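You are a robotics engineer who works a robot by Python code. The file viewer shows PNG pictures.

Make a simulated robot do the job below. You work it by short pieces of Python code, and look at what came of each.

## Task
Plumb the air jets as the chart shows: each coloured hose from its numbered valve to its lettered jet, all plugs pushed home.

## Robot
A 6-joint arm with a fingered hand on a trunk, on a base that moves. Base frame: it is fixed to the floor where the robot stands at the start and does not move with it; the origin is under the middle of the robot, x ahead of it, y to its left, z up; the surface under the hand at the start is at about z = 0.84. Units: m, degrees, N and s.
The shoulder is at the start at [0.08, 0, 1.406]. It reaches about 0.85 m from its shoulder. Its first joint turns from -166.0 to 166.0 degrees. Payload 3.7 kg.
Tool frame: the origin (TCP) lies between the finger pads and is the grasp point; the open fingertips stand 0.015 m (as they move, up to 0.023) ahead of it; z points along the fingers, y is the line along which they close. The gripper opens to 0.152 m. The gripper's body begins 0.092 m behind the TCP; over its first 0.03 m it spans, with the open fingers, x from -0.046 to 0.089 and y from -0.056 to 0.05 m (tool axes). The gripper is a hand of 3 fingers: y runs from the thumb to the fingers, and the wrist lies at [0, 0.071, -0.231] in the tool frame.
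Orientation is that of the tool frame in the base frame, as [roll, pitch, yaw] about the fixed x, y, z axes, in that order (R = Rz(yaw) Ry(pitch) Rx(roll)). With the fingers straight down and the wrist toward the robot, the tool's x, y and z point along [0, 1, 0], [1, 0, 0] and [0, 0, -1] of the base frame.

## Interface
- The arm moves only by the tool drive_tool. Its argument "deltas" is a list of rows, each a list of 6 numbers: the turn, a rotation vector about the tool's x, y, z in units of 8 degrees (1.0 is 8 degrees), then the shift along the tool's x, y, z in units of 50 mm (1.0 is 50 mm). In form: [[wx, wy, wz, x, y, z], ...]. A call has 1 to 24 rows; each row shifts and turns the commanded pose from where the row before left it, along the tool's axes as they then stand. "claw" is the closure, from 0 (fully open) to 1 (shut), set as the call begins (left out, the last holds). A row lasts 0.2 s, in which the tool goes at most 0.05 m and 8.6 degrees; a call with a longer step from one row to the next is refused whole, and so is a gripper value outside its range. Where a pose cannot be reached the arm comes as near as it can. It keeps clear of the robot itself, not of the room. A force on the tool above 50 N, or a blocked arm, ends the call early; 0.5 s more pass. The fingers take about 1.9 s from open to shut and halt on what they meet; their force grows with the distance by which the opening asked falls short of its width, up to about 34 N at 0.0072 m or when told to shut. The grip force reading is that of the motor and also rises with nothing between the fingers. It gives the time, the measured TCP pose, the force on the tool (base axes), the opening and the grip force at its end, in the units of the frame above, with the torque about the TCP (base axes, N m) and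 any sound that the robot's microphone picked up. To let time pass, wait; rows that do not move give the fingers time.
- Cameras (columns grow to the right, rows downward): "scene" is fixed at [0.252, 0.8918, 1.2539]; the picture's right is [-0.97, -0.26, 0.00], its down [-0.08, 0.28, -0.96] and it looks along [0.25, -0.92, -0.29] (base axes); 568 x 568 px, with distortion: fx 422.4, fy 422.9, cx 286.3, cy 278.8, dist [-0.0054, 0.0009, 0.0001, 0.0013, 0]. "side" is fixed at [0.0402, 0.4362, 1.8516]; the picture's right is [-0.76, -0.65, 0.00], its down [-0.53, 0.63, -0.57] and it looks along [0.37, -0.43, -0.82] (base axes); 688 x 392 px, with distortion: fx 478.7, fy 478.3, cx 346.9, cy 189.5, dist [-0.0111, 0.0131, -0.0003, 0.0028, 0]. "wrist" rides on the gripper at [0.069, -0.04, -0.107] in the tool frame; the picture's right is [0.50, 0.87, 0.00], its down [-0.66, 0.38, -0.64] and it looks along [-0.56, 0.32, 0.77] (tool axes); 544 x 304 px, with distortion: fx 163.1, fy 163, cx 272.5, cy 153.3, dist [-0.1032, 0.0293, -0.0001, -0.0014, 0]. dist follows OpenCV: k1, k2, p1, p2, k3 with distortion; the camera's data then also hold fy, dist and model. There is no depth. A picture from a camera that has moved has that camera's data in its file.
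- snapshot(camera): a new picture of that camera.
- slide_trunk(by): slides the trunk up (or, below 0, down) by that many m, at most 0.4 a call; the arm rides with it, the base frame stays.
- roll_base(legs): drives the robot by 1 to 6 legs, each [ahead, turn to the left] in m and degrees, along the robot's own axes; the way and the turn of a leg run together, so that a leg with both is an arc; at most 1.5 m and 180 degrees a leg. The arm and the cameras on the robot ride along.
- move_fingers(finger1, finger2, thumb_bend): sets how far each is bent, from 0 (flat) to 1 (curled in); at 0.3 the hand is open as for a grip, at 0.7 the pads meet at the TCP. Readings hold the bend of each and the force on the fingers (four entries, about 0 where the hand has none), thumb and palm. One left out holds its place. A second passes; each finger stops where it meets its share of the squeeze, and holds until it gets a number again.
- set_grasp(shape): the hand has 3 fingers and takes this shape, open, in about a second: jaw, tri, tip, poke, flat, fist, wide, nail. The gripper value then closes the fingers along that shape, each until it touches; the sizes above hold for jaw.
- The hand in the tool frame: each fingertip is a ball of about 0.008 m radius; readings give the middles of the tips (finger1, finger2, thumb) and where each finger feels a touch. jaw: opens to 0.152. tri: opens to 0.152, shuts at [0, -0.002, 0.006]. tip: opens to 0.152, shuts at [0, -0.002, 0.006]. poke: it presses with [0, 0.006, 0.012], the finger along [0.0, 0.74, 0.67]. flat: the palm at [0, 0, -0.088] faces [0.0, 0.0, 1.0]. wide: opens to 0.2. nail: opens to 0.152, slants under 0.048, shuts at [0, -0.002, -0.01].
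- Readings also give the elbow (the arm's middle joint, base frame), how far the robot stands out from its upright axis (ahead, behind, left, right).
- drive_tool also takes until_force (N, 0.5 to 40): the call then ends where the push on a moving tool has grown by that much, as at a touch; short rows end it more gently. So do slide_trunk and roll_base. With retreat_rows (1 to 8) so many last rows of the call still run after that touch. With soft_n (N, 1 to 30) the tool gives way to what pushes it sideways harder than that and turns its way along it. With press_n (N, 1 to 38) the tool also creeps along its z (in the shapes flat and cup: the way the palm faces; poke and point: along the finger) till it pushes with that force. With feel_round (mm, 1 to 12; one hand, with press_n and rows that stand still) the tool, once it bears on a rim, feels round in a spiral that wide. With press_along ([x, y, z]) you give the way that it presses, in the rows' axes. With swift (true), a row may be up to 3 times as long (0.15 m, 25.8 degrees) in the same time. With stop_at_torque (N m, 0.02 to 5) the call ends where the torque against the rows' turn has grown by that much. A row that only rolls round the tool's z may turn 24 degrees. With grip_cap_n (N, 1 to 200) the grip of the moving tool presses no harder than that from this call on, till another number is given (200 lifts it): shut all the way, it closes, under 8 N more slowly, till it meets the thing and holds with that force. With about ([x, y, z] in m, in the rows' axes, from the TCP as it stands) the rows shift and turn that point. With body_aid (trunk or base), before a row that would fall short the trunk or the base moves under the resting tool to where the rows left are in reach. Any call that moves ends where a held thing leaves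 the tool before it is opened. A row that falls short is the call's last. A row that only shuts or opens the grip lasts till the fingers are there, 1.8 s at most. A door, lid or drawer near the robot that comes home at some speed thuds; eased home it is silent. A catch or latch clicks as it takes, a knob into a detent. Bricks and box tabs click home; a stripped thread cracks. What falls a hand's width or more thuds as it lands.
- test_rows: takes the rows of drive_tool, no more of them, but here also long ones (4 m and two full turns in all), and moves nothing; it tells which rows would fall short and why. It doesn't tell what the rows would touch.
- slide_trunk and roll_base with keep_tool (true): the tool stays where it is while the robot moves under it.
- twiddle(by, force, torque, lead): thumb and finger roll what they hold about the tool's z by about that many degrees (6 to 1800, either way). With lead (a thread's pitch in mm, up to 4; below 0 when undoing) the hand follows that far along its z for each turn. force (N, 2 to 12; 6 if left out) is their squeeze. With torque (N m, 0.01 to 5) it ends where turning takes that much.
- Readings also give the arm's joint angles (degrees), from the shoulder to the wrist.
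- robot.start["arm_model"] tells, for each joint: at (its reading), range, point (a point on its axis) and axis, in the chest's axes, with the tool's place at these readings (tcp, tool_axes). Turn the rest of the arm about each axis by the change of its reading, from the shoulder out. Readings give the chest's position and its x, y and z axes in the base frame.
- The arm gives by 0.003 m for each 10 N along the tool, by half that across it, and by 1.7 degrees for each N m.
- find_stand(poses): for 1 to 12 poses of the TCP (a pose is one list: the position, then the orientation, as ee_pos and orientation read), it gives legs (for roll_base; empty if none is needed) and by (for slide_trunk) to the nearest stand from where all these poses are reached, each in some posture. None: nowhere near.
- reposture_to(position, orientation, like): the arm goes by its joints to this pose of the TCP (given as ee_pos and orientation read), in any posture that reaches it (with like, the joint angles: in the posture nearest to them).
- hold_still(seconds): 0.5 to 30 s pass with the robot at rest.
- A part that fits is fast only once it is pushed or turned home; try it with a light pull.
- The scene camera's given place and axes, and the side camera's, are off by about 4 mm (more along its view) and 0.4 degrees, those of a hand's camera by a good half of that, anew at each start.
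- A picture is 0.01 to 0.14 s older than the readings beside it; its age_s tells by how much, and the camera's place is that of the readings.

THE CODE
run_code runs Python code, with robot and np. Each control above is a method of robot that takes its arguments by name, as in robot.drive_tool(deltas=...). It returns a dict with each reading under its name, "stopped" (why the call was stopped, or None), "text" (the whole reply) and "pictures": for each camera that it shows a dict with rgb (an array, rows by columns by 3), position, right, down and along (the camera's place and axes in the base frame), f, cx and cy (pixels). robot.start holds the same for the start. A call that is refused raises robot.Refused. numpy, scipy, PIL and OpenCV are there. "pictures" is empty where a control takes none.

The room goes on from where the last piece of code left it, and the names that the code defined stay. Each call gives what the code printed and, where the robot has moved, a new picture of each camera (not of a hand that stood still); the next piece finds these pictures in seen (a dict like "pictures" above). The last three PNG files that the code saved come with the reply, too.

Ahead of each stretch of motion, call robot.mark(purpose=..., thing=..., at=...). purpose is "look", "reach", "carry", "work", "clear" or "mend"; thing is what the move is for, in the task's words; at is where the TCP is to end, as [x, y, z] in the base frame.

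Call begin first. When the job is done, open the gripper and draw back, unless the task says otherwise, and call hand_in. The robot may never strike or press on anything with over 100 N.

Request:
begin()

```text
The code runs in /workdir/runs/start0.
time_s: 0.0
ee_pos: [0.4762, -0.3636, 1.0547]
orientation: [-180.0, 0.0, 90.0]
force: [0.0, -0.3, -0.2]
wrist_torque: [-0.01, 0.01, 0.02]
grip_width: 0.1519
finger_force: 0.1
shape: jaw
bend: [0.3, 0.3, 0.3]
finger forces: [0.0, 0.0, 0.0, 0.0, 0.1, 0.1]
fingertips: [[0.0732, 0.042, 0.0062], [-0.0729, 0.0424, 0.0057], [-0.0001, -0.0845, 0.0063]]
joint angles: [37.9, 77.5, 0.0, 2.3, -25.1, -111.3, -40.5]
elbow: [0.3512, -0.2078, 1.3682]
trunk travel left (down, up): [-0.767, 0.073]
robot x, y, heading: [0.0006, -0.0011, -0.0]
stands out: [0.609, 0.268, 0.304, 0.449]
chest position: [0.0008, 0.0003, 1.4057]
chest axes: [[1.0, 0.0, 0.0], [0.0, 1.0, 0.0001], [0.0, -0.0001, 1.0]]
at 0 s; pictures: scene, wrist, side
```

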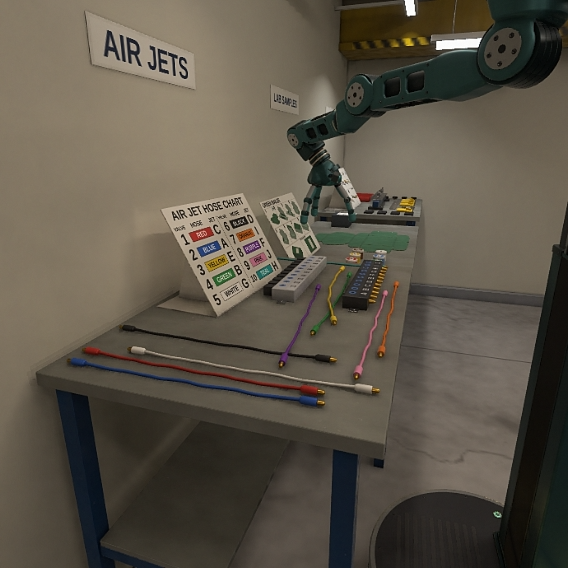

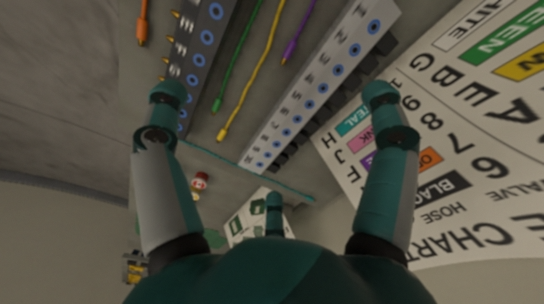

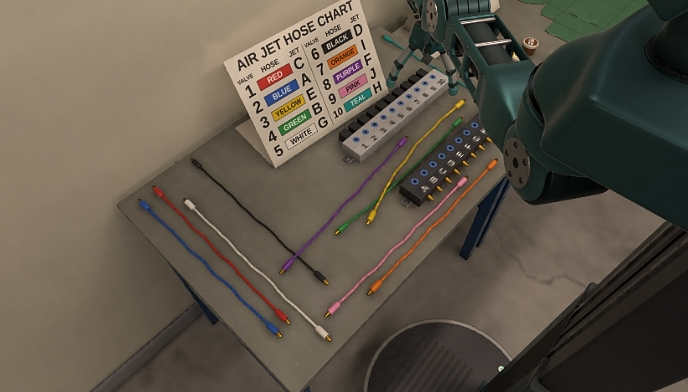

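```python
import cv2, json
from PIL import Image
S=robot.start
print(S.keys())
for k,v in S.items():
    if k not in('pictures','text'): print(k,v)
for c,p in S['pictures'].items():
    print(c,{k:(v if k!='rgb' else v.shape) for k,v in p.items()})
def up(rgb,box=None,s=3,name='a.png'):
    im=Image.fromarray(rgb)
    if box: im=im.crop(box)
    im=im.resize((int(im.width*s),int(im.height*s)),Image.LANCZOS); im.save(name)
up(S['pictures']['side']['rgb'],(200,0,530,240),4,'a.png')
up(S['pictures']['scene']['rgb'],(140,180,440,420),4,'b.png')
up(S['pictures']['wrist']['rgb'],None,3,'c.png')
```

```text
dict_keys(['stopped', 'text', 'time_s', 'ee_pos', 'orientation', 'force', 'wrist_torque', 'grip_width', 'finger_force', 'shape', 'bend', 'finger forces', 'fingertips', 'joint angles', 'elbow', 'trunk travel left (down, up)', 'robot x, y, heading', 'stands out', 'chest position', 'chest axes', 'pictures', 'arm_model'])
stopped None
time_s 0.0
ee_pos [0.4762, -0.3636, 1.0547]
orientation [-180.0, 0.0, 90.0]
force [0.0, -0.3, -0.2]
wrist_torque [-0.01, 0.01, 0.02]
grip_width 0.1519
finger_force 0.1
shape jaw
bend [0.3, 0.3, 0.3]
finger forces [0.0, 0.0, 0.0, 0.0, 0.1, 0.1]
fingertips [[0.0732, 0.042, 0.0062], [-0.0729, 0.0424, 0.0057], [-0.0001, -0.0845, 0.0063]]
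joint angles [37.9, 77.5, 0.0, 2.3, -25.1, -111.3, -40.5]
elbow [0.3512, -0.2078, 1.3682]
trunk travel left (down, up) [-0.767, 0.073]
robot x, y, heading [0.0006, -0.0011, -0.0]
stands out [0.609, 0.268, 0.304, 0.449]
chest position [0.0008, 0.0003, 1.4057]
chest axes [[1.0, 0.0, 0.0], [0.0, 1.0, 0.0001], [0.0, -0.0001, 1.0]]
arm_model {'at': [37.89, 77.52, 0.0, 2.29, -25.08, -111.34, -40.47], 'range': [[-164.0, 164.0], [-66.0, 124.0], [0.0, 0.0], [2.0, 147.0], [-164.0, 164.0], [-115.0, 55.0], [-172.0, 172.0]], 'point': [[0.0799, 0.0002, 0.0983], [0.0799, 0.0002, 0.0001], [0.1588, -0.0612, -0.022], [0.3489, -0.2091, -0.0394], [0.4091, -0.256, -0.0887], [0.5473, -0.3635, -0.1202], [0.5023, -0.3636, -0.1738]], 'axis': [[0.0, -0.0001, -1.0], [-0.6142, -0.7892, 0.0001], [0.0, 0.0, 0.0], [-0.6142, -0.7892, 0.0001], [0.7767, -0.6045, -0.1767], [-0.4971, -0.7607, 0.4173], [-0.6428, -0.0001, -0.766]], 'slides': [False, False, False, False, False, False, False], 'tcp': [0.4766, -0.3636, -0.3507], 'tool_axes': [[0.0, 1.0, -0.0001], [1.0, 0.0, 0.0], [0.0, -0.0001, -1.0]]}
scene {'position': array([0.252 , 0.8918, 1.2539]), 'right': array([-0.9657, -0.2595,  0.    ]), 'down': array([-0.0761,  0.2832, -0.956 ]), 'along': array([ 0.2481, -0.9233, -0.2933]), 'f': 422.4, 'cx': 286.3, 'cy': 278.8, 'fy': 422.9, 'dist': array([-0.0054,  0.0009,  0.0001,  0.0013,  0.    ]), 'model': 'radial', 'age_s': 0.017, 'rgb': (568, 568, 3)}
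wrist {'position': array([ 0.4345, -0.2957,  1.1625]), 'right': array([8.658e-01, 5.003e-01, 1.000e-04]), 'down': array([ 0.3829, -0.6626,  0.6437]), 'along': array([ 0.3222, -0.5574, -0.7652]), 'f': 163.1, 'cx': 272.5, 'cy': 153.3, 'fy': 163.0, 'dist': array([-1.032e-01,  2.930e-02, -1.000e-04, -1.400e-03,  0.000e+00]), 'model': 'radial', 'age_s': 0.016, 'rgb': (304, 544, 3)}
side {'position': array([0.0402, 0.4362, 1.8516]), 'right': array([-0.762 , -0.6476,  0.    ]), 'down': array([-0.5325,  0.6265, -0.5691]), 'along': array([ 0.3686, -0.4336, -0.8223]), 'f': 478.7, 'cx': 346.9, 'cy': 189.5, 'fy': 478.3, 'dist': array([-0.0111,  0.0131, -0.0003,  0.0028,  0.    ]), 'model': 'radial', 'age_s': 0.027, 'rgb': (392, 688, 3)}
at 0 s; pictures: a.png, b.png, c.png
```

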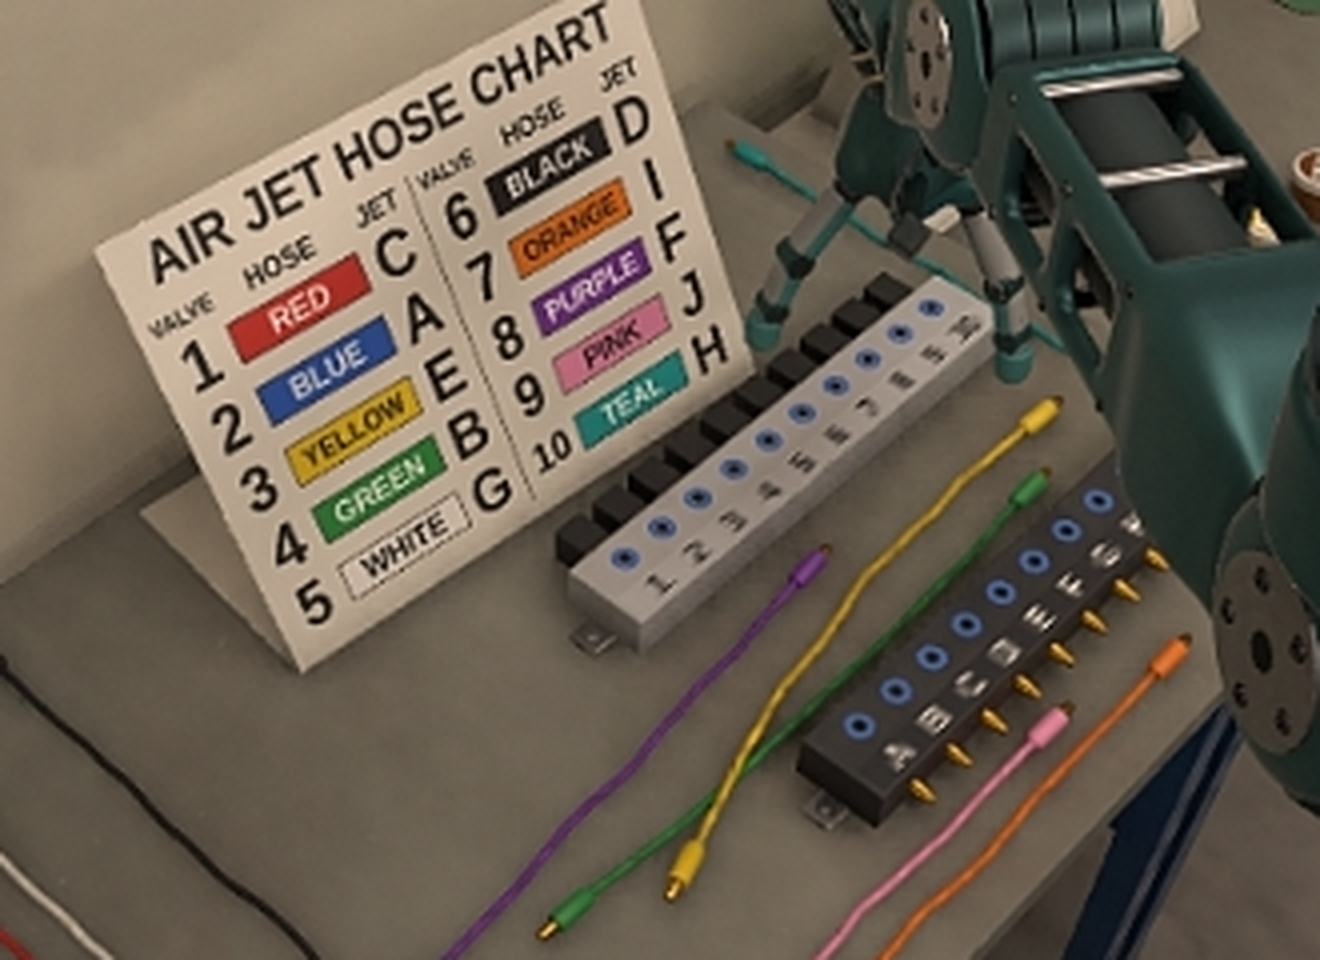

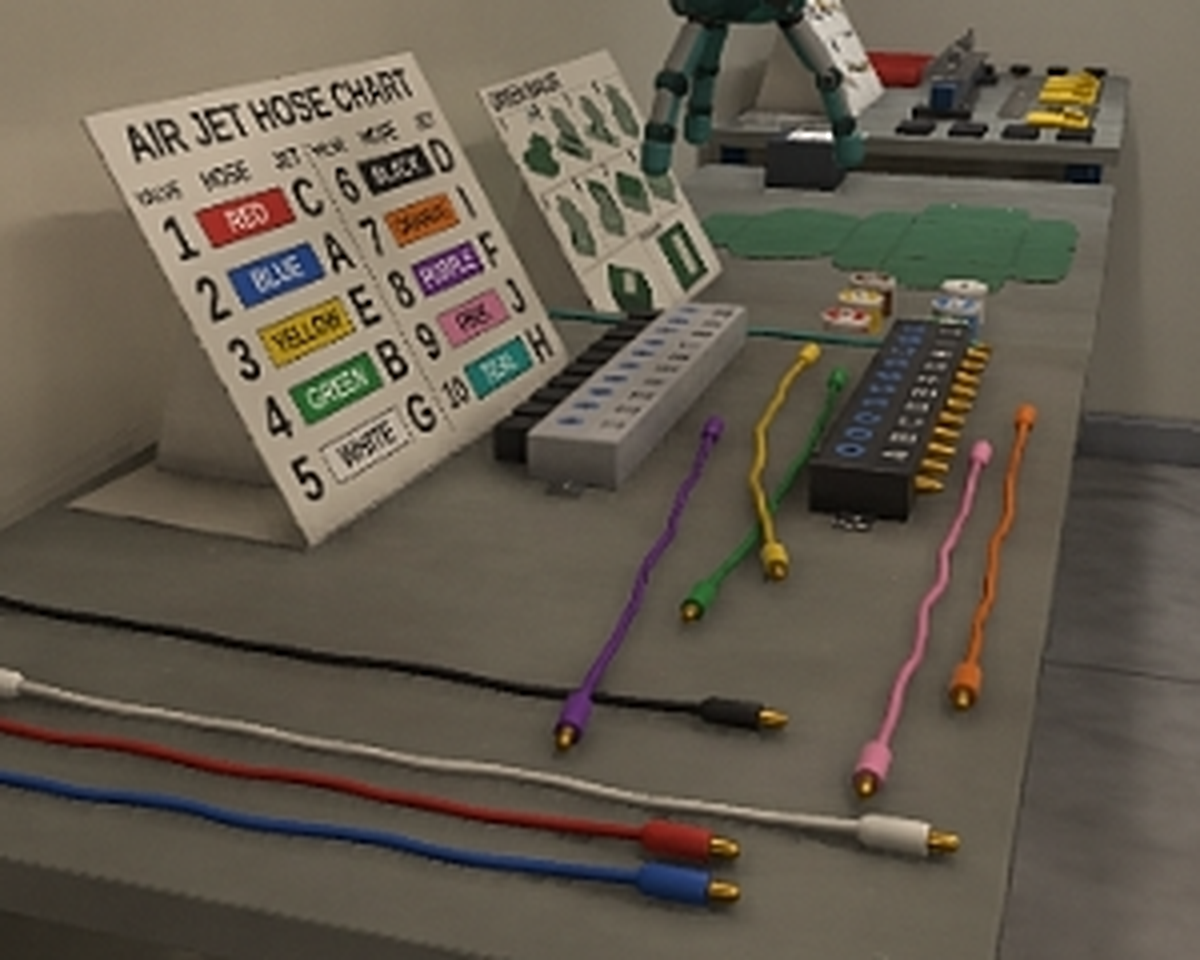

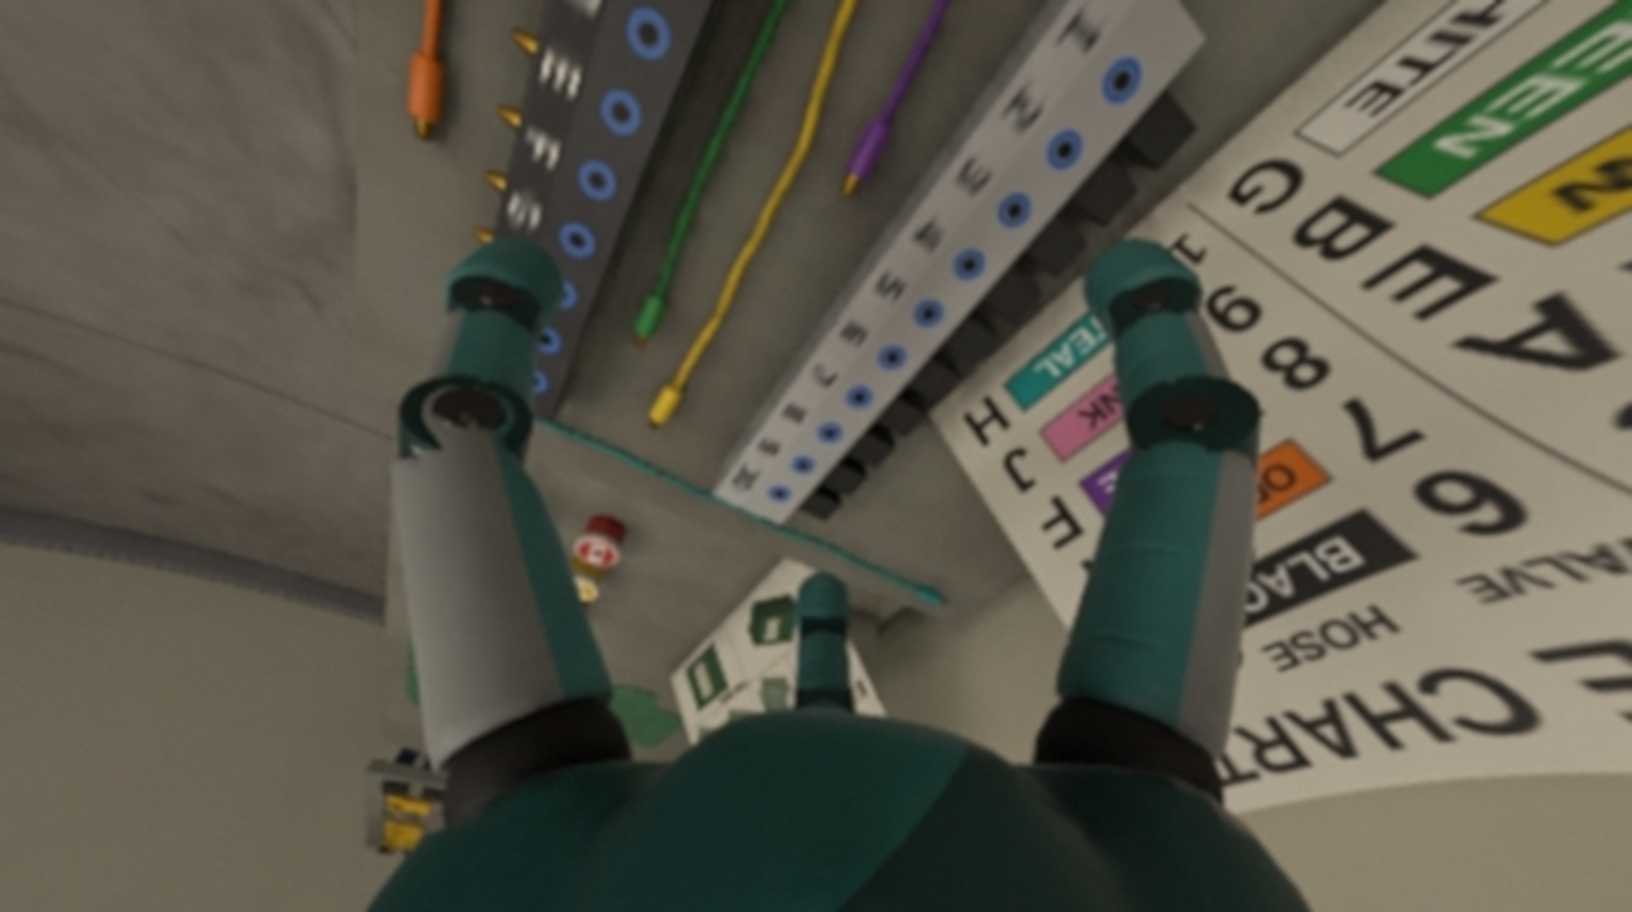

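```python
from scipy.spatial.transform import Rotation as Rot
from scipy.optimize import least_squares
from PIL import ImageDraw
def camR(c): return np.array([c['right'],c['down'],c['along']])
def proj(c,P):
    P=np.atleast_2d(np.array(P,float)); q=(P-c['position'])@camR(c).T
    x=q[:,0]/q[:,2]; y=q[:,1]/q[:,2]; k1,k2,p1,p2,k3=c['dist']; r2=x*x+y*y
    d=1+k1*r2+k2*r2*r2+k3*r2**3
    xd=x*d+2*p1*x*y+p2*(r2+2*x*x); yd=y*d+p1*(r2+2*y*y)+2*p2*x*y
    return np.stack([c['f']*xd+c['cx'],c['fy']*yd+c['cy']],1)
def ray(c,uv):
    K=np.array([[c['f'],0,c['cx']],[0,c['fy'],c['cy']],[0,0,1]])
    xy=cv2.undistortPointsIter(np.array(uv,float).reshape(1,1,2),K,np.array(c['dist']),None,None,(3,100,1e-9)).ravel()
    d=camR(c).T@np.array([xy[0],xy[1],1]); return d/np.linalg.norm(d)
def onz(c,uv,z):
    d=ray(c,uv); return c['position']+d*(z-c['position'][2])/d[2]
def tri(obs):
    A=np.zeros((3,3));b=np.zeros(3)
    for c,uv in obs:
        d=ray(c,uv); M=np.eye(3)-np.outer(d,d); A+=M; b+=M@c['position']
    P=np.linalg.solve(A,b)
    return P,[np.round(proj(c,P)[0]-uv,1) for c,uv in obs]
def view(rgb,box=None,s=4,name='a.png',pts=None,grid=20,gamma=1.0):
    if box is None: box=(0,0,rgb.shape[1],rgb.shape[0])
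    box=tuple(int(b) for b in box)
    if gamma!=1: rgb=(255*(rgb/255.)**gamma).astype(np.uint8)
    im=Image.fromarray(rgb).crop(box)
    im=im.resize((int(im.width*s),int(im.height*s)),Image.BICUBIC); d=ImageDraw.Draw(im)
    if grid:
        for x in range((box[0]//grid+1)*grid,box[2],grid):
            X=(x+.5-box[0])*s; d.line([X,0,X,8],fill=(255,255,0)); d.text((X+2,8),str(x),fill=(255,255,0))
        for y in range((box[1]//grid+1)*grid,box[3],grid):
            Y=(y+.5-box[1])*s; d.line([0,Y,8,Y],fill=(255,255,0)); d.text((10,Y-4),str(y),fill=(255,255,0))
    if pts is not None:
        for p in np.atleast_2d(pts):
            X=(p[0]+.5-box[0])*s;Y=(p[1]+.5-box[1])*s
            d.line([X-4,Y,X+4,Y],fill=(255,0,255)); d.line([X,Y-4,X,Y+4],fill=(255,0,255))
    if name: im.save(name)
    return im
P0=S['pictures']
a=robot.snapshot(camera='side'); print(a.keys())
b=robot.snapshot(camera='side')
print(np.abs(a['pictures']['side']['rgb'].astype(int)-b['pictures']['side']['rgb']).mean(), np.abs(a['pictures']['side']['rgb'].astype(int)-P0['side']['rgb']).mean())
def blue_blobs(rgb,minA=4):
    f=rgb.astype(float); m=(f[...,2]-f[...,0]>15)&(f[...,2]>f[...,1]+8)
    n,l,st,ce=cv2.connectedComponentsWithStats(m.astype(np.uint8))
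    return [(np.round(ce[i],1),st[i,4]) for i in range(1,n) if st[i,4]>=minA]
print(blue_blobs(P0['side']['rgb']))
print(blue_blobs(P0['wrist']['rgb']))
view(P0['side']['rgb'],(110,140,370,360),5,'a.png')
view(P0['side']['rgb'],(320,20,520,240),6,'b.png')
view(P0['scene']['rgb'],(50,240,420,420),4,'c.png')
```

```text
dict_keys(['stopped', 'text', 'taken', 'pictures'])
0.8450082067710806 0.8440515741180193
[(array([432.4,  76.6]), np.int32(19)), (array([281.2,  92.3]), np.int32(365)), (array([424.6,  82.9]), np.int32(17)), (array([416.5,  89.5]), np.int32(20)), (array([408.4,  95.7]), np.int32(21)), (array([400. , 102.7]), np.int32(20)), (array([391.6, 109.6]), np.int32(20)), (array([382.7, 116.6]), np.int32(19)), (array([374.1, 124.2]), np.int32(25)), (array([474.3, 124.7]), np.int32(41)), (array([365. , 131.5]), np.int32(24)), (array([466.3, 132.3]), np.int32(38)), (array([355.9, 139.2]), np.int32(28)), (array([458.3, 139.8]), np.int32(45)), (array([449.6, 147.5]), np.int32(41)), (array([441.3, 155.8]), np.int32(45)), (array([432.5, 163.9]), np.int32(48)), (array([423.6, 172.2]), np.int32(44)), (array([414.5, 181. ]), np.int32(48)), (array([483.6, 212.1]), np.int32(463)), (array([506.1, 185.2]), np.int32(11)), (array([210.3, 268.8]), np.int32(682)), (array([198. , 300.5]), np.int32(4)), (array([205.1, 309.2]), np.int32(13))]
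[(array([215.5,  10.6]), np.int32(194)), (array([373.5,  26.4]), np.int32(146)), (array([206.5,  37. ]), np.int32(162)), (array([354.4,  49.5]), np.int32(119)), (array([198.5,  59.6]), np.int32(136)), (array([337.8,  69.5]), np.int32(94)), (array([192. ,  79.7]), np.int32(126)), (array([322.6,  87.7]), np.int32(77)), (array([189.3,  98.3]), np.int32(43)), (array([309.2, 104. ]), np.int32(69)), (array([183.1, 113.5]), np.int32(59)), (array([296.9, 118.6]), np.int32(60)), (array([179.8, 127.2]), np.int32(35)), (array([286.1, 131.9]), np.int32(52)), (array([276.1, 143.9]), np.int32(48)), (array([267.2, 154.5]), np.int32(40)), (array([259.2, 164. ]), np.int32(31))]
at 0 s; pictures: a.png, b.png, c.png
```

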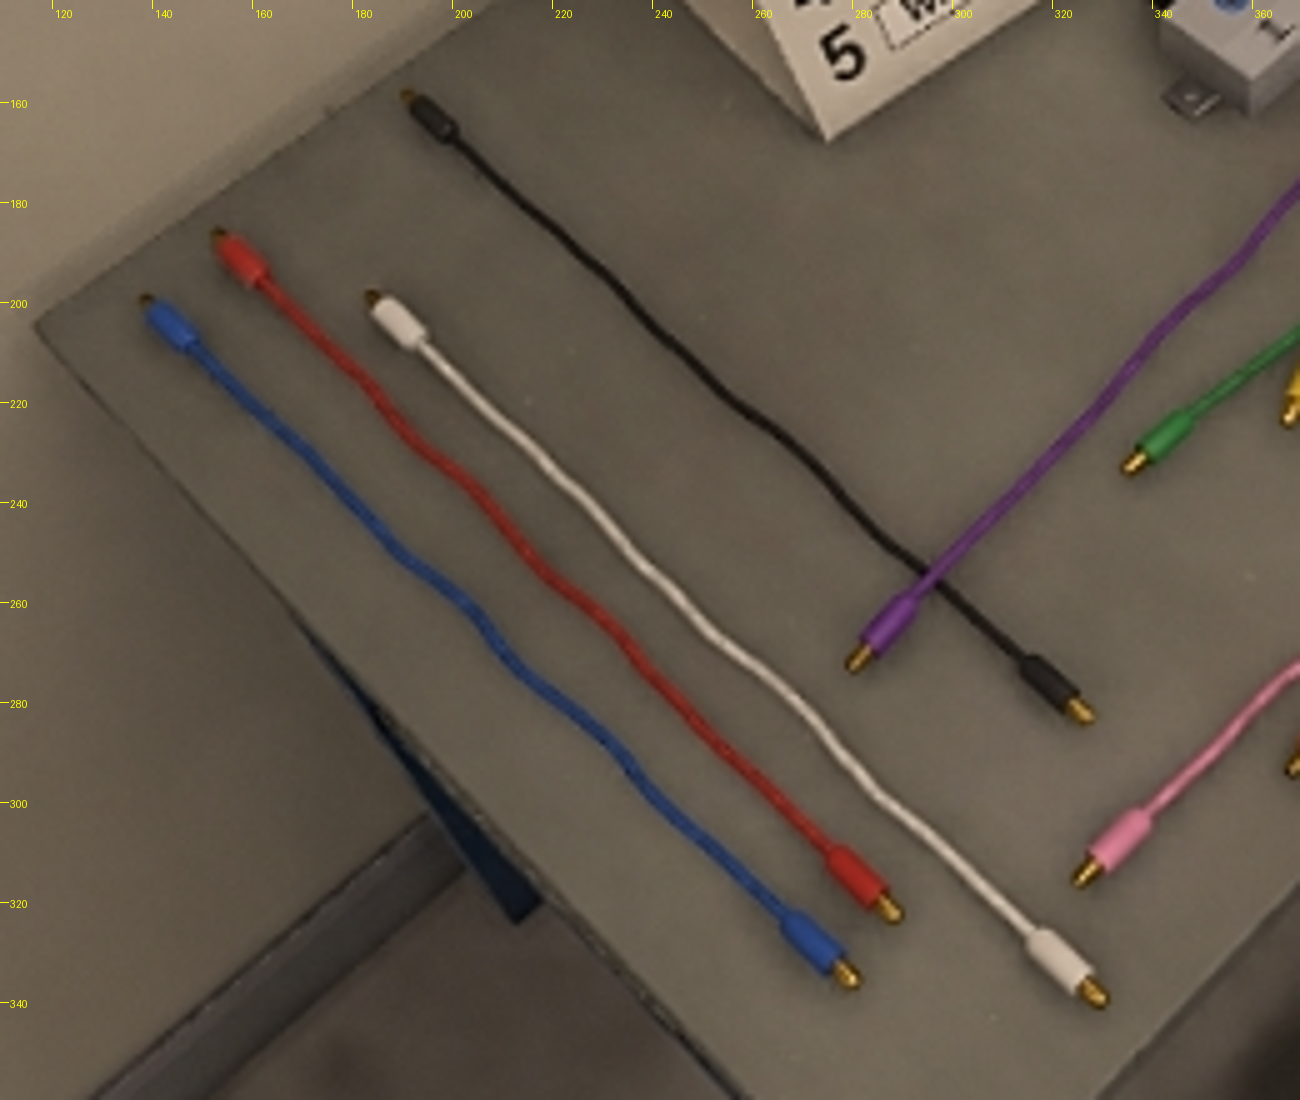

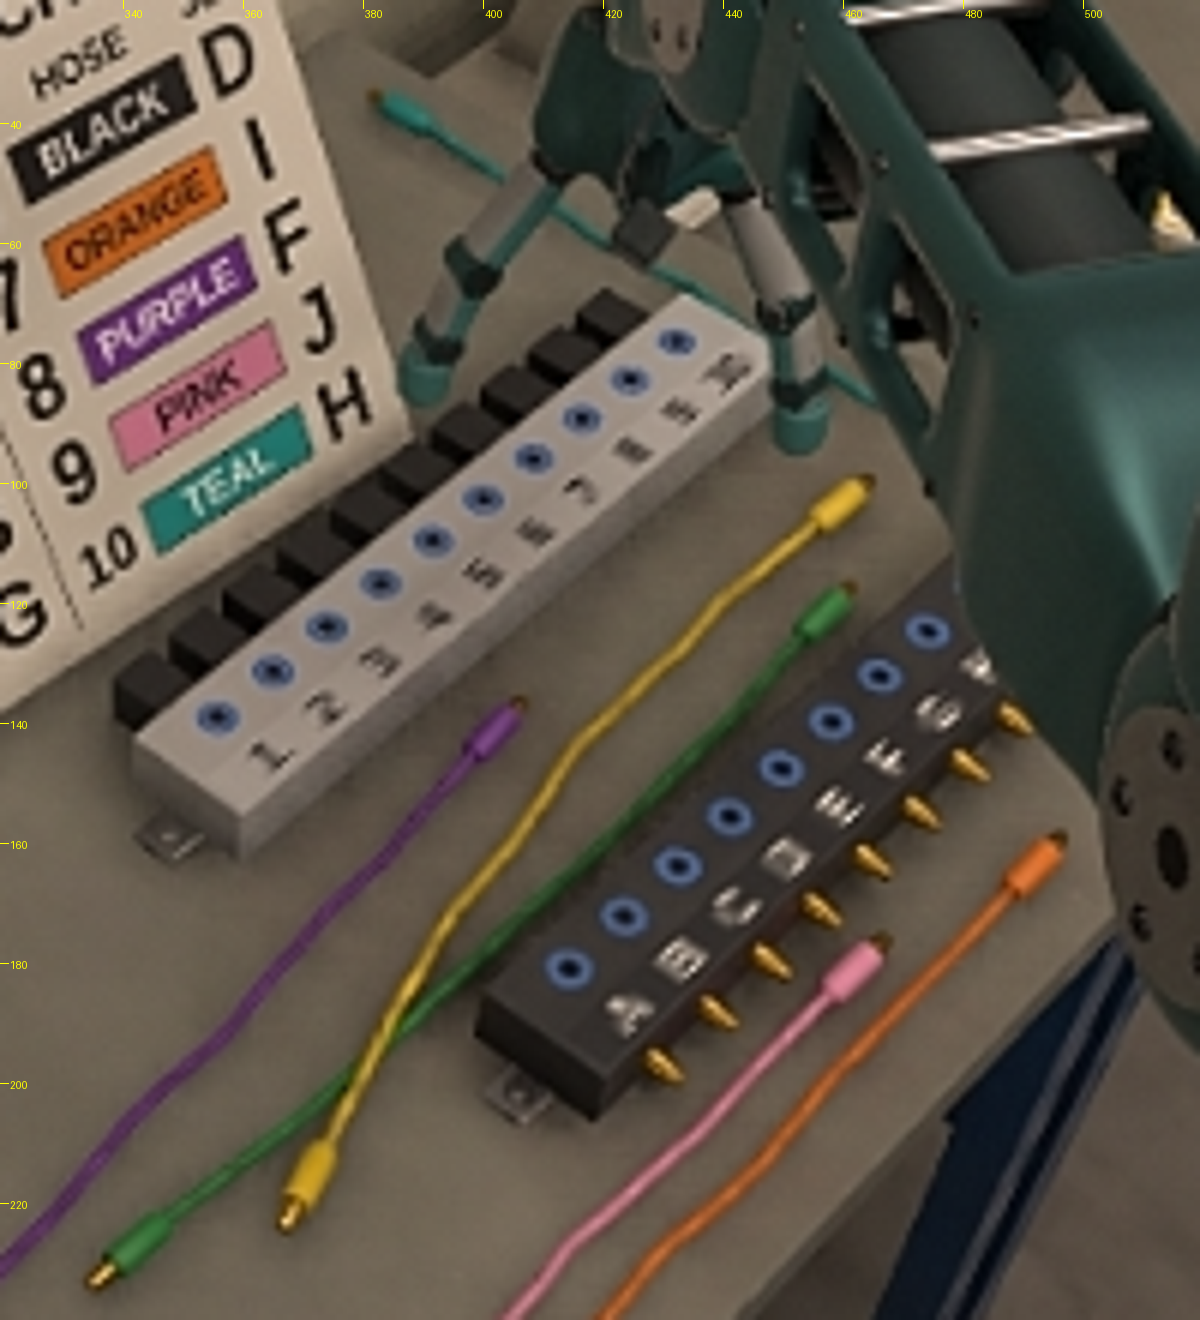

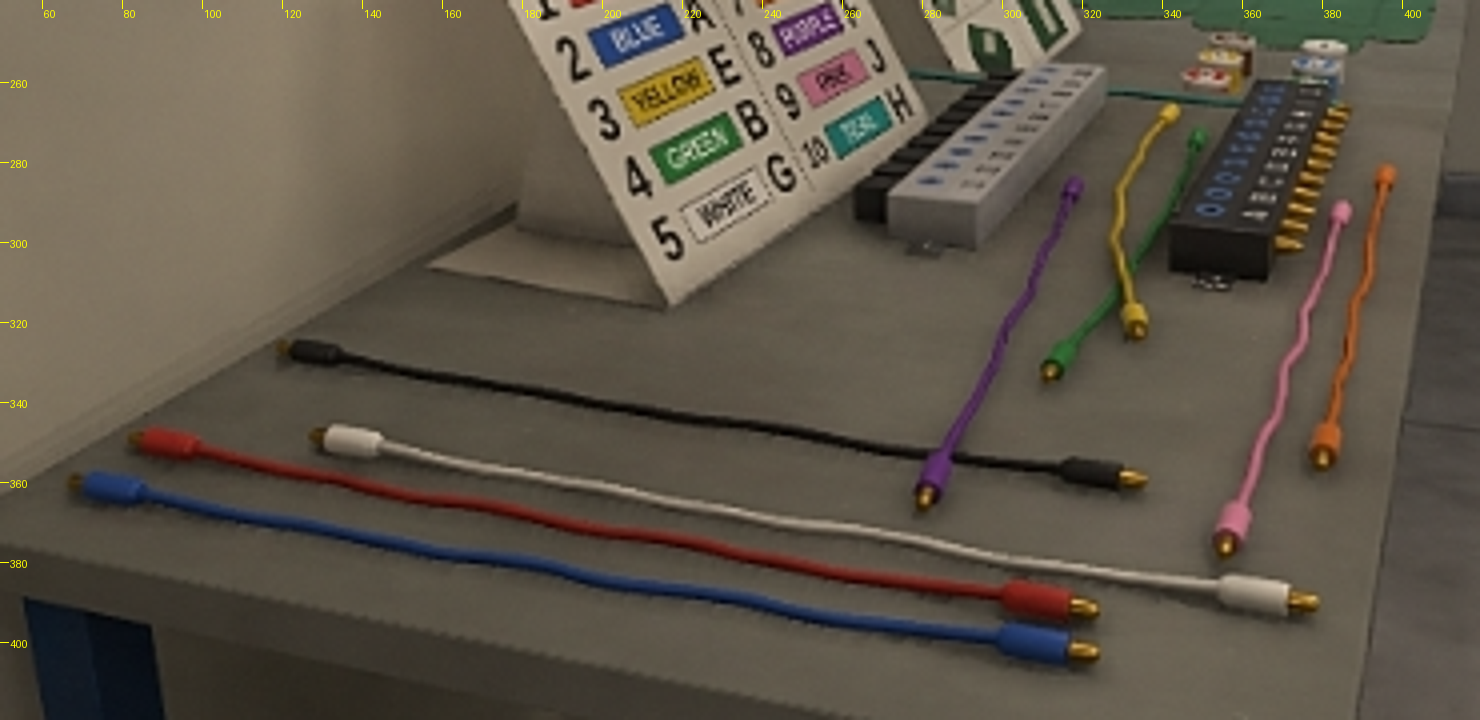

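```python
np.set_printoptions(precision=4,suppress=True,linewidth=160)
sd,sc,wr=P0['side'],P0['scene'],P0['wrist']
Vs=[(355.9,139.2),(365,131.5),(374.1,124.2),(382.7,116.6),(391.6,109.6),(400,102.7),(408.4,95.7),(416.5,89.5),(424.6,82.9),(432.4,76.6)]
Vw=[(373.5,26.4),(354.4,49.5),(337.8,69.5),(322.6,87.7),(309.2,104),(296.9,118.6),(286.1,131.9),(276.1,143.9),(267.2,154.5),(259.2,164)]
for a,b in zip(Vs,Vw): print(tri([(sd,a),(wr,b)]))
Js=[(414.5,181),(423.6,172.2),(432.5,163.9),(441.3,155.8),(449.6,147.5),(458.3,139.8),(466.3,132.3),(474.3,124.7)]
Jw=[(215.5,10.6),(206.5,37),(198.5,59.6),(192,79.7)]
for a,b in zip(Js[3:],Jw): print(tri([(sd,a),(wr,b)]))
print(tri([(sd,Js[0]),(sc,(352,291.7))]), tri([(sd,Vs[0]),(sc,(282,284.5))]))
def sv(x,y,box,s): return (x/s+box[0]-.5,y/s+box[1]-.5)
A=lambda x,y: sv(x,y,(110,140),5); B=lambda x,y: sv(x,y,(320,20),6); C=lambda x,y: sv(x,y,(50,240),4)
cor={'blue_near':(A(812,945),C(1035,644)),'red_near':(A(855,875),C(1037,600)),'white_near':(A(1058,958),C(1254,594)),'black_near':(A(1047,682),C(1090,473)),
'blue_far':(A(172,325),C(112,488)),'red_far':(A(243,259),C(170,443)),'white_far':(A(399,322),C(353,441)),'black_far':(A(434,120),C(315,353)),
'purple_l':(A(890,625),C(935,473)),'pink_l':(A(1120,840),C(1233,523)),'green_l':(A(1167,435),C(1058,358)),'yellow_l':(B(310,1175),C(1134,318)),
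'purple_r':(B(492,730),C(1073,189)),'yellow_r':(B(840,505),C(1169,114)),'green_r':(B(823,615),C(1197,140)),'pink_r':(B(853,972),C(1341,213)),'orange_r':(B(1035,868),C(1386,176))}
for k,(a,b) in cor.items(): print(k,tri([(sd,a),(sc,b)]), onz(sd,a,0.847))
print('table corner',onz(sd,A(35,327),.84),'chart corner',tri([(sd,A(828,141)),(sc,C(668,306))]))
print('chart top', tri([(sd,(224,61)),(sc,(160.5,209))]), 'chart r bottom',onz(sd,B(412,440),.84), tri([(sd,B(412,440)),(sc,C(930,120))]))
print('edge',onz(sd,A(1100,1095),.84),onz(sd,B(1115,915),.84),onz(sd,A(740,1095),.84))
print('teal',onz(sd,B(403,112),.847),onz(wr,(310,199),.847),onz(wr,(181,141),.845))
print('wall',onz(sd,A(480,0),.84))
view(P0['scene']['rgb'],(240,180,440,320),7,'a.png')
view(P0['side']['rgb'],(310,230,430,350),8,'b.png')
```

```text
(array([ 0.5647, -0.2197,  0.8737]), [array([0.4, 0.4]), array([0.9, 0.5])])
(array([ 0.5631, -0.2567,  0.8736]), [array([0.5, 0.5]), array([1. , 0.6])])
(array([ 0.5609, -0.2934,  0.8738]), [array([0.5, 0.4]), array([0.9, 0.5])])
(array([ 0.5593, -0.3305,  0.8745]), [array([0.7, 0.6]), array([1.2, 0.7])])
(array([ 0.5566, -0.3668,  0.8757]), [array([0.6, 0.4]), array([1. , 0.5])])
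(array([ 0.5541, -0.403 ,  0.8767]), [array([0.6, 0.4]), array([1. , 0.5])])
(array([ 0.5505, -0.4371,  0.8812]), [array([0.6, 0.3]), array([0.9, 0.3])])
(array([ 0.5487, -0.4742,  0.8797]), [array([0.5, 0.2]), array([0.8, 0.2])])
(array([ 0.5421, -0.5023,  0.8898]), [array([0.4, 0.1]), array([ 0.6, -0. ])])
(array([ 0.5344, -0.5261,  0.9022]), [array([ 0.2, -0. ]), array([ 0.3, -0.1])])
(array([ 0.359 , -0.3199,  0.8755]), [array([ 0.4, -0. ]), array([ 0.7, -0.2])])
(array([ 0.3577, -0.3563,  0.8769]), [array([ 0.3, -0.1]), array([ 0.6, -0.2])])
(array([ 0.3552, -0.3931,  0.877 ]), [array([ 0.1, -0. ]), array([ 0.2, -0.1])])
(array([ 0.3535, -0.4299,  0.8766]), [array([ 0.1, -0. ]), array([ 0.2, -0.1])])
(array([ 0.3619, -0.2019,  0.8847]), [array([0.1, 0.1]), array([-0.1, -0. ])]) (array([ 0.561 , -0.2126,  0.8849]), [array([-0.2, -0.1]), array([0.2, 0.1])])
blue_near (array([0.3774, 0.2851, 0.8508]), [array([0.1, 0.2]), array([-0.3, -0.1])]) [0.3792 0.2845 0.847 ]
red_near (array([0.3844, 0.2515, 0.8509]), [array([0.3, 0.4]), array([-0.6, -0.3])]) [0.3869 0.2506 0.847 ]
white_near (array([0.2932, 0.2216, 0.851 ]), [array([0.4, 0.5]), array([-0.8, -0.4])]) [0.2957 0.2206 0.847 ]
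black_near (array([0.3823, 0.1312, 0.8519]), [array([0.1, 0.1]), array([-0.2, -0.1])]) [0.3844 0.1296 0.847 ]
blue_far (array([0.8476, 0.2724, 0.8506]), [array([-0.5, -0.2]), array([0.6, 0.2])]) [0.8492 0.2715 0.847 ]
red_far (array([0.852 , 0.2247, 0.8517]), [array([-0.4, -0.2]), array([0.5, 0.2])]) [0.8548 0.2235 0.847 ]
white_far (array([0.761 , 0.1974, 0.8517]), [array([-0.3, -0.2]), array([0.4, 0.2])]) [0.7634 0.1961 0.847 ]
black_far (array([0.8481, 0.1038, 0.8519]), [array([-0.5, -0.3]), array([0.6, 0.3])]) [0.8505 0.102  0.847 ]
purple_l (array([0.4554, 0.1578, 0.8551]), [array([-0.1, -0. ]), array([0.1, 0. ])]) [0.4587 0.1555 0.847 ]
pink_l (array([0.3075, 0.1662, 0.8536]), [array([0.2, 0.3]), array([-0.4, -0.2])]) [0.31   0.1643 0.847 ]
green_l (array([ 0.425 , -0.0014,  0.8531]), [array([-0.1, -0. ]), array([0.1, 0. ])]) [ 0.4273 -0.0041  0.847 ]
yellow_l (array([ 0.3917, -0.0691,  0.855 ]), [array([0.1, 0.1]), array([-0.2, -0.1])]) [ 0.395  -0.0732  0.847 ]
purple_r (array([ 0.4761, -0.3063,  0.8563]), [array([0.2, 0.2]), array([-0.2, -0.1])]) [ 0.481  -0.3134  0.847 ]
yellow_r (array([ 0.4333, -0.5261,  0.8586]), [array([-0.,  0.]), array([-0.,  0.])]) [ 0.4379 -0.5374  0.847 ]
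green_r (array([ 0.4014, -0.4634,  0.8555]), [array([0. , 0.1]), array([-0.1, -0. ])]) [ 0.4047 -0.4712  0.847 ]
pink_r (array([ 0.2779, -0.2958,  0.8582]), [array([0.2, 0.2]), array([-0.3, -0.1])]) [ 0.2813 -0.3043  0.847 ]
orange_r (array([ 0.2481, -0.3947,  0.8581]), [array([0.1, 0.2]), array([-0.2, -0. ])]) [ 0.2509 -0.4042  0.847 ]
table corner [0.9069 0.3162 0.84  ] chart corner (array([ 0.6797, -0.0228,  0.8499]), [array([-0.4, -0.2]), array([0.4, 0.2])])
chart top (array([ 0.8267, -0.0457,  1.111 ]), [array([-0.7, -0.4]), array([0.7, 0.4])]) chart r bottom [ 0.6275 -0.4447  0.84  ] (array([ 0.6165, -0.4226,  0.8664]), [array([-1.1, -0.8]), array([1. , 0.5])])
edge [0.2459 0.2504 0.84  ] [ 0.2122 -0.41    0.84  ] [0.3593 0.3472 0.84  ]
teal [ 0.7817 -0.6362  0.847 ] [ 0.7777 -0.6367  0.847 ] [ 0.3535 -0.6053  0.845 ]
wall [0.9027 0.0286 0.84  ]
at 0 s; pictures: a.png, b.png
```

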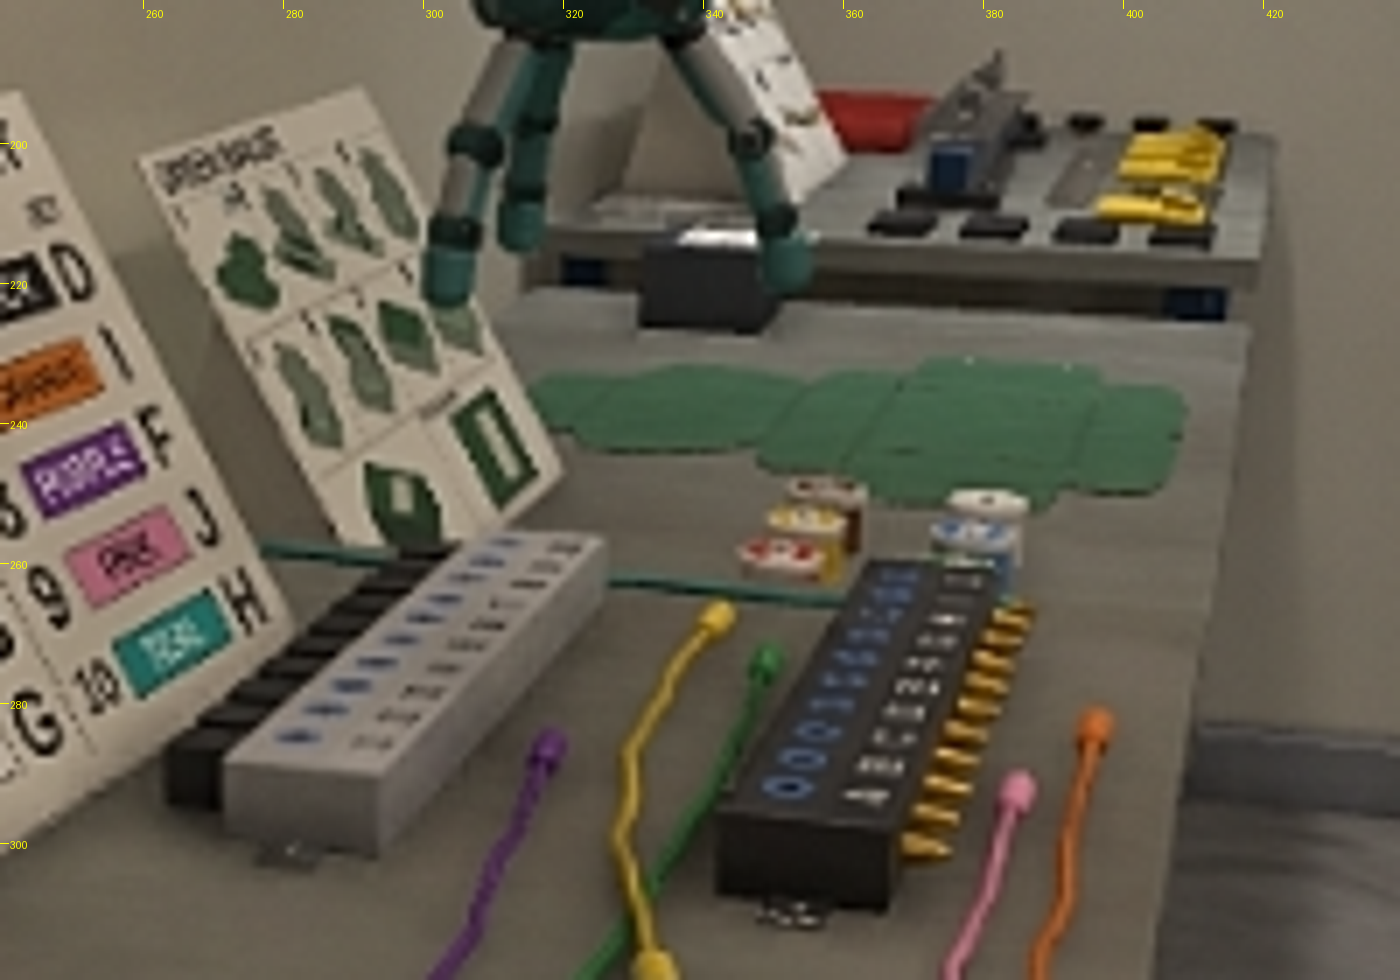

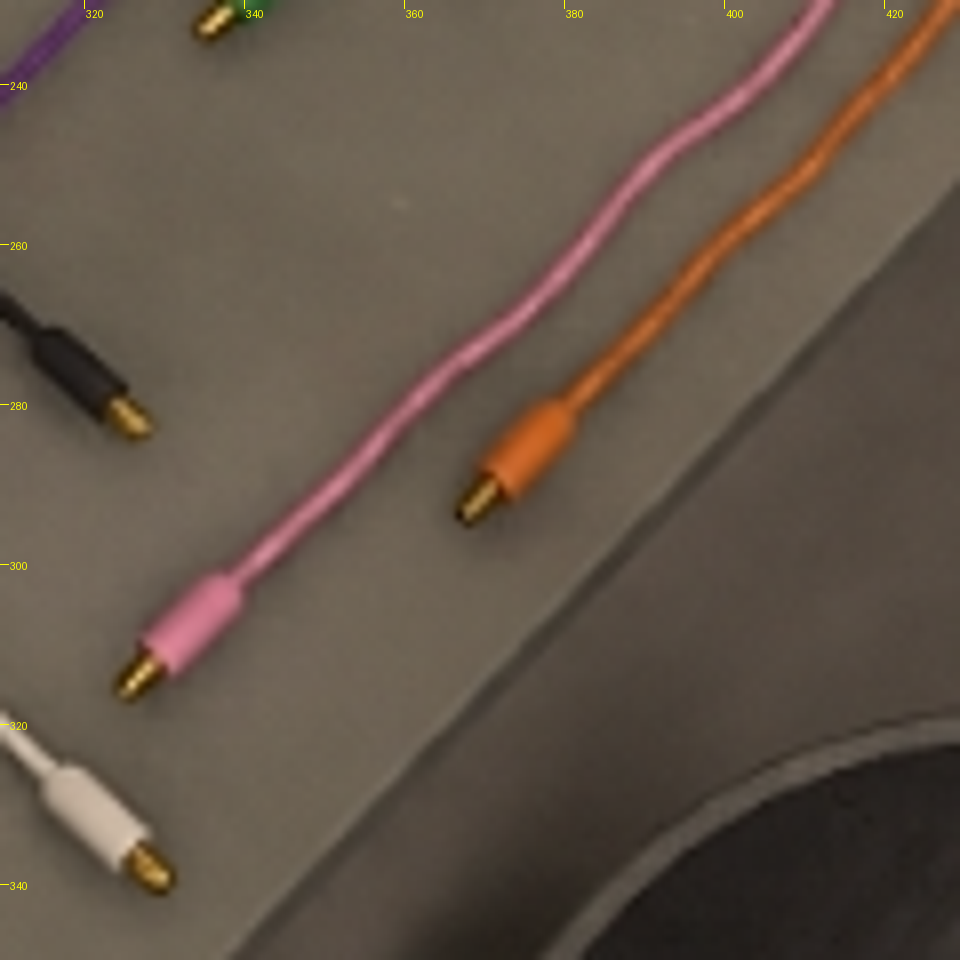

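```python
AM=S['arm_model']
JI=[0,1,3,4,5,6]
q0=np.array(AM['at'])[JI]; QR=np.array(AM['range'])[JI]; JP=np.array(AM['point'])[JI]; JA=np.array(AM['axis'])[JI]; JA=JA/np.linalg.norm(JA,axis=1)[:,None]
T0p=np.array(AM['tcp']); T0R=np.array(AM['tool_axes']).T
def rotv(v):
    return cv2.Rodrigues(np.array(v,float))[0]
def fk(q,chest=None,full=False):
    R=np.eye(3); t=np.zeros(3); pts=[]; axs=[]
    for i in range(6):
        p=R@JP[i]+t; a=R@JA[i]; pts.append(p); axs.append(a)
        Ri=rotv(a*np.radians(q[i]-q0[i])); R=Ri@R; t=Ri@(t-p)+p
    cp,cR=CH if chest is None else chest
    P=cR@(R@T0p+t)+cp; RR=cR@R@T0R
    if full: return P,RR,np.array(pts)@cR.T+cp,np.array(axs)@cR.T
    return P,RR
CH=(np.array(S['chest position']),np.array(S['chest axes']).T)
def ik(P,R,qi,chest=None,it=60):
    q=np.array(qi,float)
    for k in range(it):
        p,r,pts,ax=fk(q,chest,True)
        e=np.r_[P-p,0.3*cv2.Rodrigues(R@r.T)[0].ravel()]
        if np.linalg.norm(e)<1e-5: break
        J=np.vstack([np.cross(ax,p-pts).T,0.3*ax.T])
        dq=np.degrees(J.T@np.linalg.solve(J@J.T+1e-4*np.eye(6),e))
        m=np.abs(dq).max()
        if m>20: dq*=20/m
        q=np.clip(q+dq,QR[:,0],QR[:,1])
    return q,np.linalg.norm(e)
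rng=np.random.default_rng(0)
def ikall(P,R,chest=None,n=30):
    out=[]
    for k in range(n):
        q,e=ik(P,R,QR[:,0]+rng.random(6)*(QR[:,1]-QR[:,0])*np.array([.5,1,1,1,1,1])+np.array([82,0,0,0,0,0]),chest)
        if e<1e-3 and not any(np.abs(q-o).max()<3 for o in out): out.append(q)
    return out
def margin(q): return np.minimum(q-QR[:,0],QR[:,1]-q).min()
print(fk(q0,full=True))
def Rz(d): return rotv([0,0,np.radians(d)])
def Rx(d): return rotv([np.radians(d),0,0])
def Ry(d): return rotv([0,np.radians(d),0])
def Rtool(az,tilt,top='thumb'):
    # az: heading of the 'top' finger (and of the pin when grasping); tilt: z leans from down towards az
    h=np.array([np.cos(np.radians(az)),np.sin(np.radians(az)),0]); t=np.radians(tilt)
    z=h*np.sin(t)+np.array([0,0,-1])*np.cos(t); u=h*np.cos(t)+np.array([0,0,1])*np.sin(t)
    y=-u; R=np.stack([np.cross(y,z),y,z],1)
    if top=='f1': R=R@Rz(-120)
    return R
R=Rtool(0,0,'f1'); print(R@np.array([.866,.5,0]))
for name,P,az in [('pink_l',(0.31,0.165,0.85),88),('purple_l',(0.457,0.157,0.85),90),('blue_near',(0.38,0.285,0.85),180),('blue_far',(0.85,0.27,0.85),0),('teal_far',(0.78,-0.636,0.85),0),('teal_near',(0.32,-0.6,.85),180),('pink_r',(0.28,-0.30,.85),-90),('yellow_r',(0.436,-0.535,.85),-90)]:
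    for top in ('thumb','f1'):
        for dz in (0,-0.2):
            ch=(CH[0]+[0,0,dz],CH[1])
            print(name,top,dz,[np.round(q).astype(int).tolist() for q in ikall(np.array(P),Rtool(az,40,top),ch,16)])
```

```text
(array([ 0.4774, -0.3633,  1.055 ]), array([[ 0.,  1.,  0.],
       [ 1.,  0.,  0.],
       [ 0.,  0., -1.]]), array([[ 0.0807,  0.0005,  1.504 ],
       [ 0.0807,  0.0005,  1.4058],
       [ 0.3497, -0.2088,  1.3663],
       [ 0.4099, -0.2557,  1.317 ],
       [ 0.5481, -0.3632,  1.2855],
       [ 0.5031, -0.3633,  1.2319]]), array([[ 0.    ,  0.    , -1.    ],
       [-0.6142, -0.7892,  0.    ],
       [-0.6142, -0.7892,  0.    ],
       [ 0.7767, -0.6045, -0.1768],
       [-0.4971, -0.7608,  0.4172],
       [-0.6428, -0.    , -0.766 ]]))
[ 1. -0.  0.]
pink_l thumb 0 [[10, -10, 90, 79, -96, 78]]
pink_l thumb -0.2 [[10, -8, 132, 86, -102, 123]]
pink_l f1 0 []
pink_l f1 -0.2 []
purple_l thumb 0 [[7, 18, 55, 78, -94, 72]]
purple_l thumb -0.2 [[7, 17, 101, 84, -101, 117]]
purple_l f1 0 []
purple_l f1 -0.2 []
blue_near thumb 0 []
blue_near thumb -0.2 []
blue_near f1 0 []
blue_near f1 -0.2 []
blue_far thumb 0 []
blue_far thumb -0.2 []
blue_far f1 0 []
blue_far f1 -0.2 []
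teal_far thumb 0 []
teal_far thumb -0.2 []
teal_far f1 0 []
teal_far f1 -0.2 []
teal_near thumb 0 []
teal_near thumb -0.2 []
teal_near f1 0 []
teal_near f1 -0.2 []
pink_r thumb 0 [[26, -11, 90, -84, -63, -83], [-154, -66, 90, 62, -91, 22]]
pink_r thumb -0.2 [[26, -8, 132, -66, -75, -130]]
pink_r f1 0 [[52, -12, 106, 19, -62, 81]]
pink_r f1 -0.2 [[52, 0, 142, 18, -107, 96]]
yellow_r thumb 0 []
yellow_r thumb -0.2 [[43, 35, 70, 116, 53, 62], [43, 35, 70, -64, -53, -118]]
yellow_r f1 0 []
yellow_r f1 -0.2 [[55, 42, 72, 18, -81, 86]]
at 0 s; pictures: none, as the robot has not moved
```

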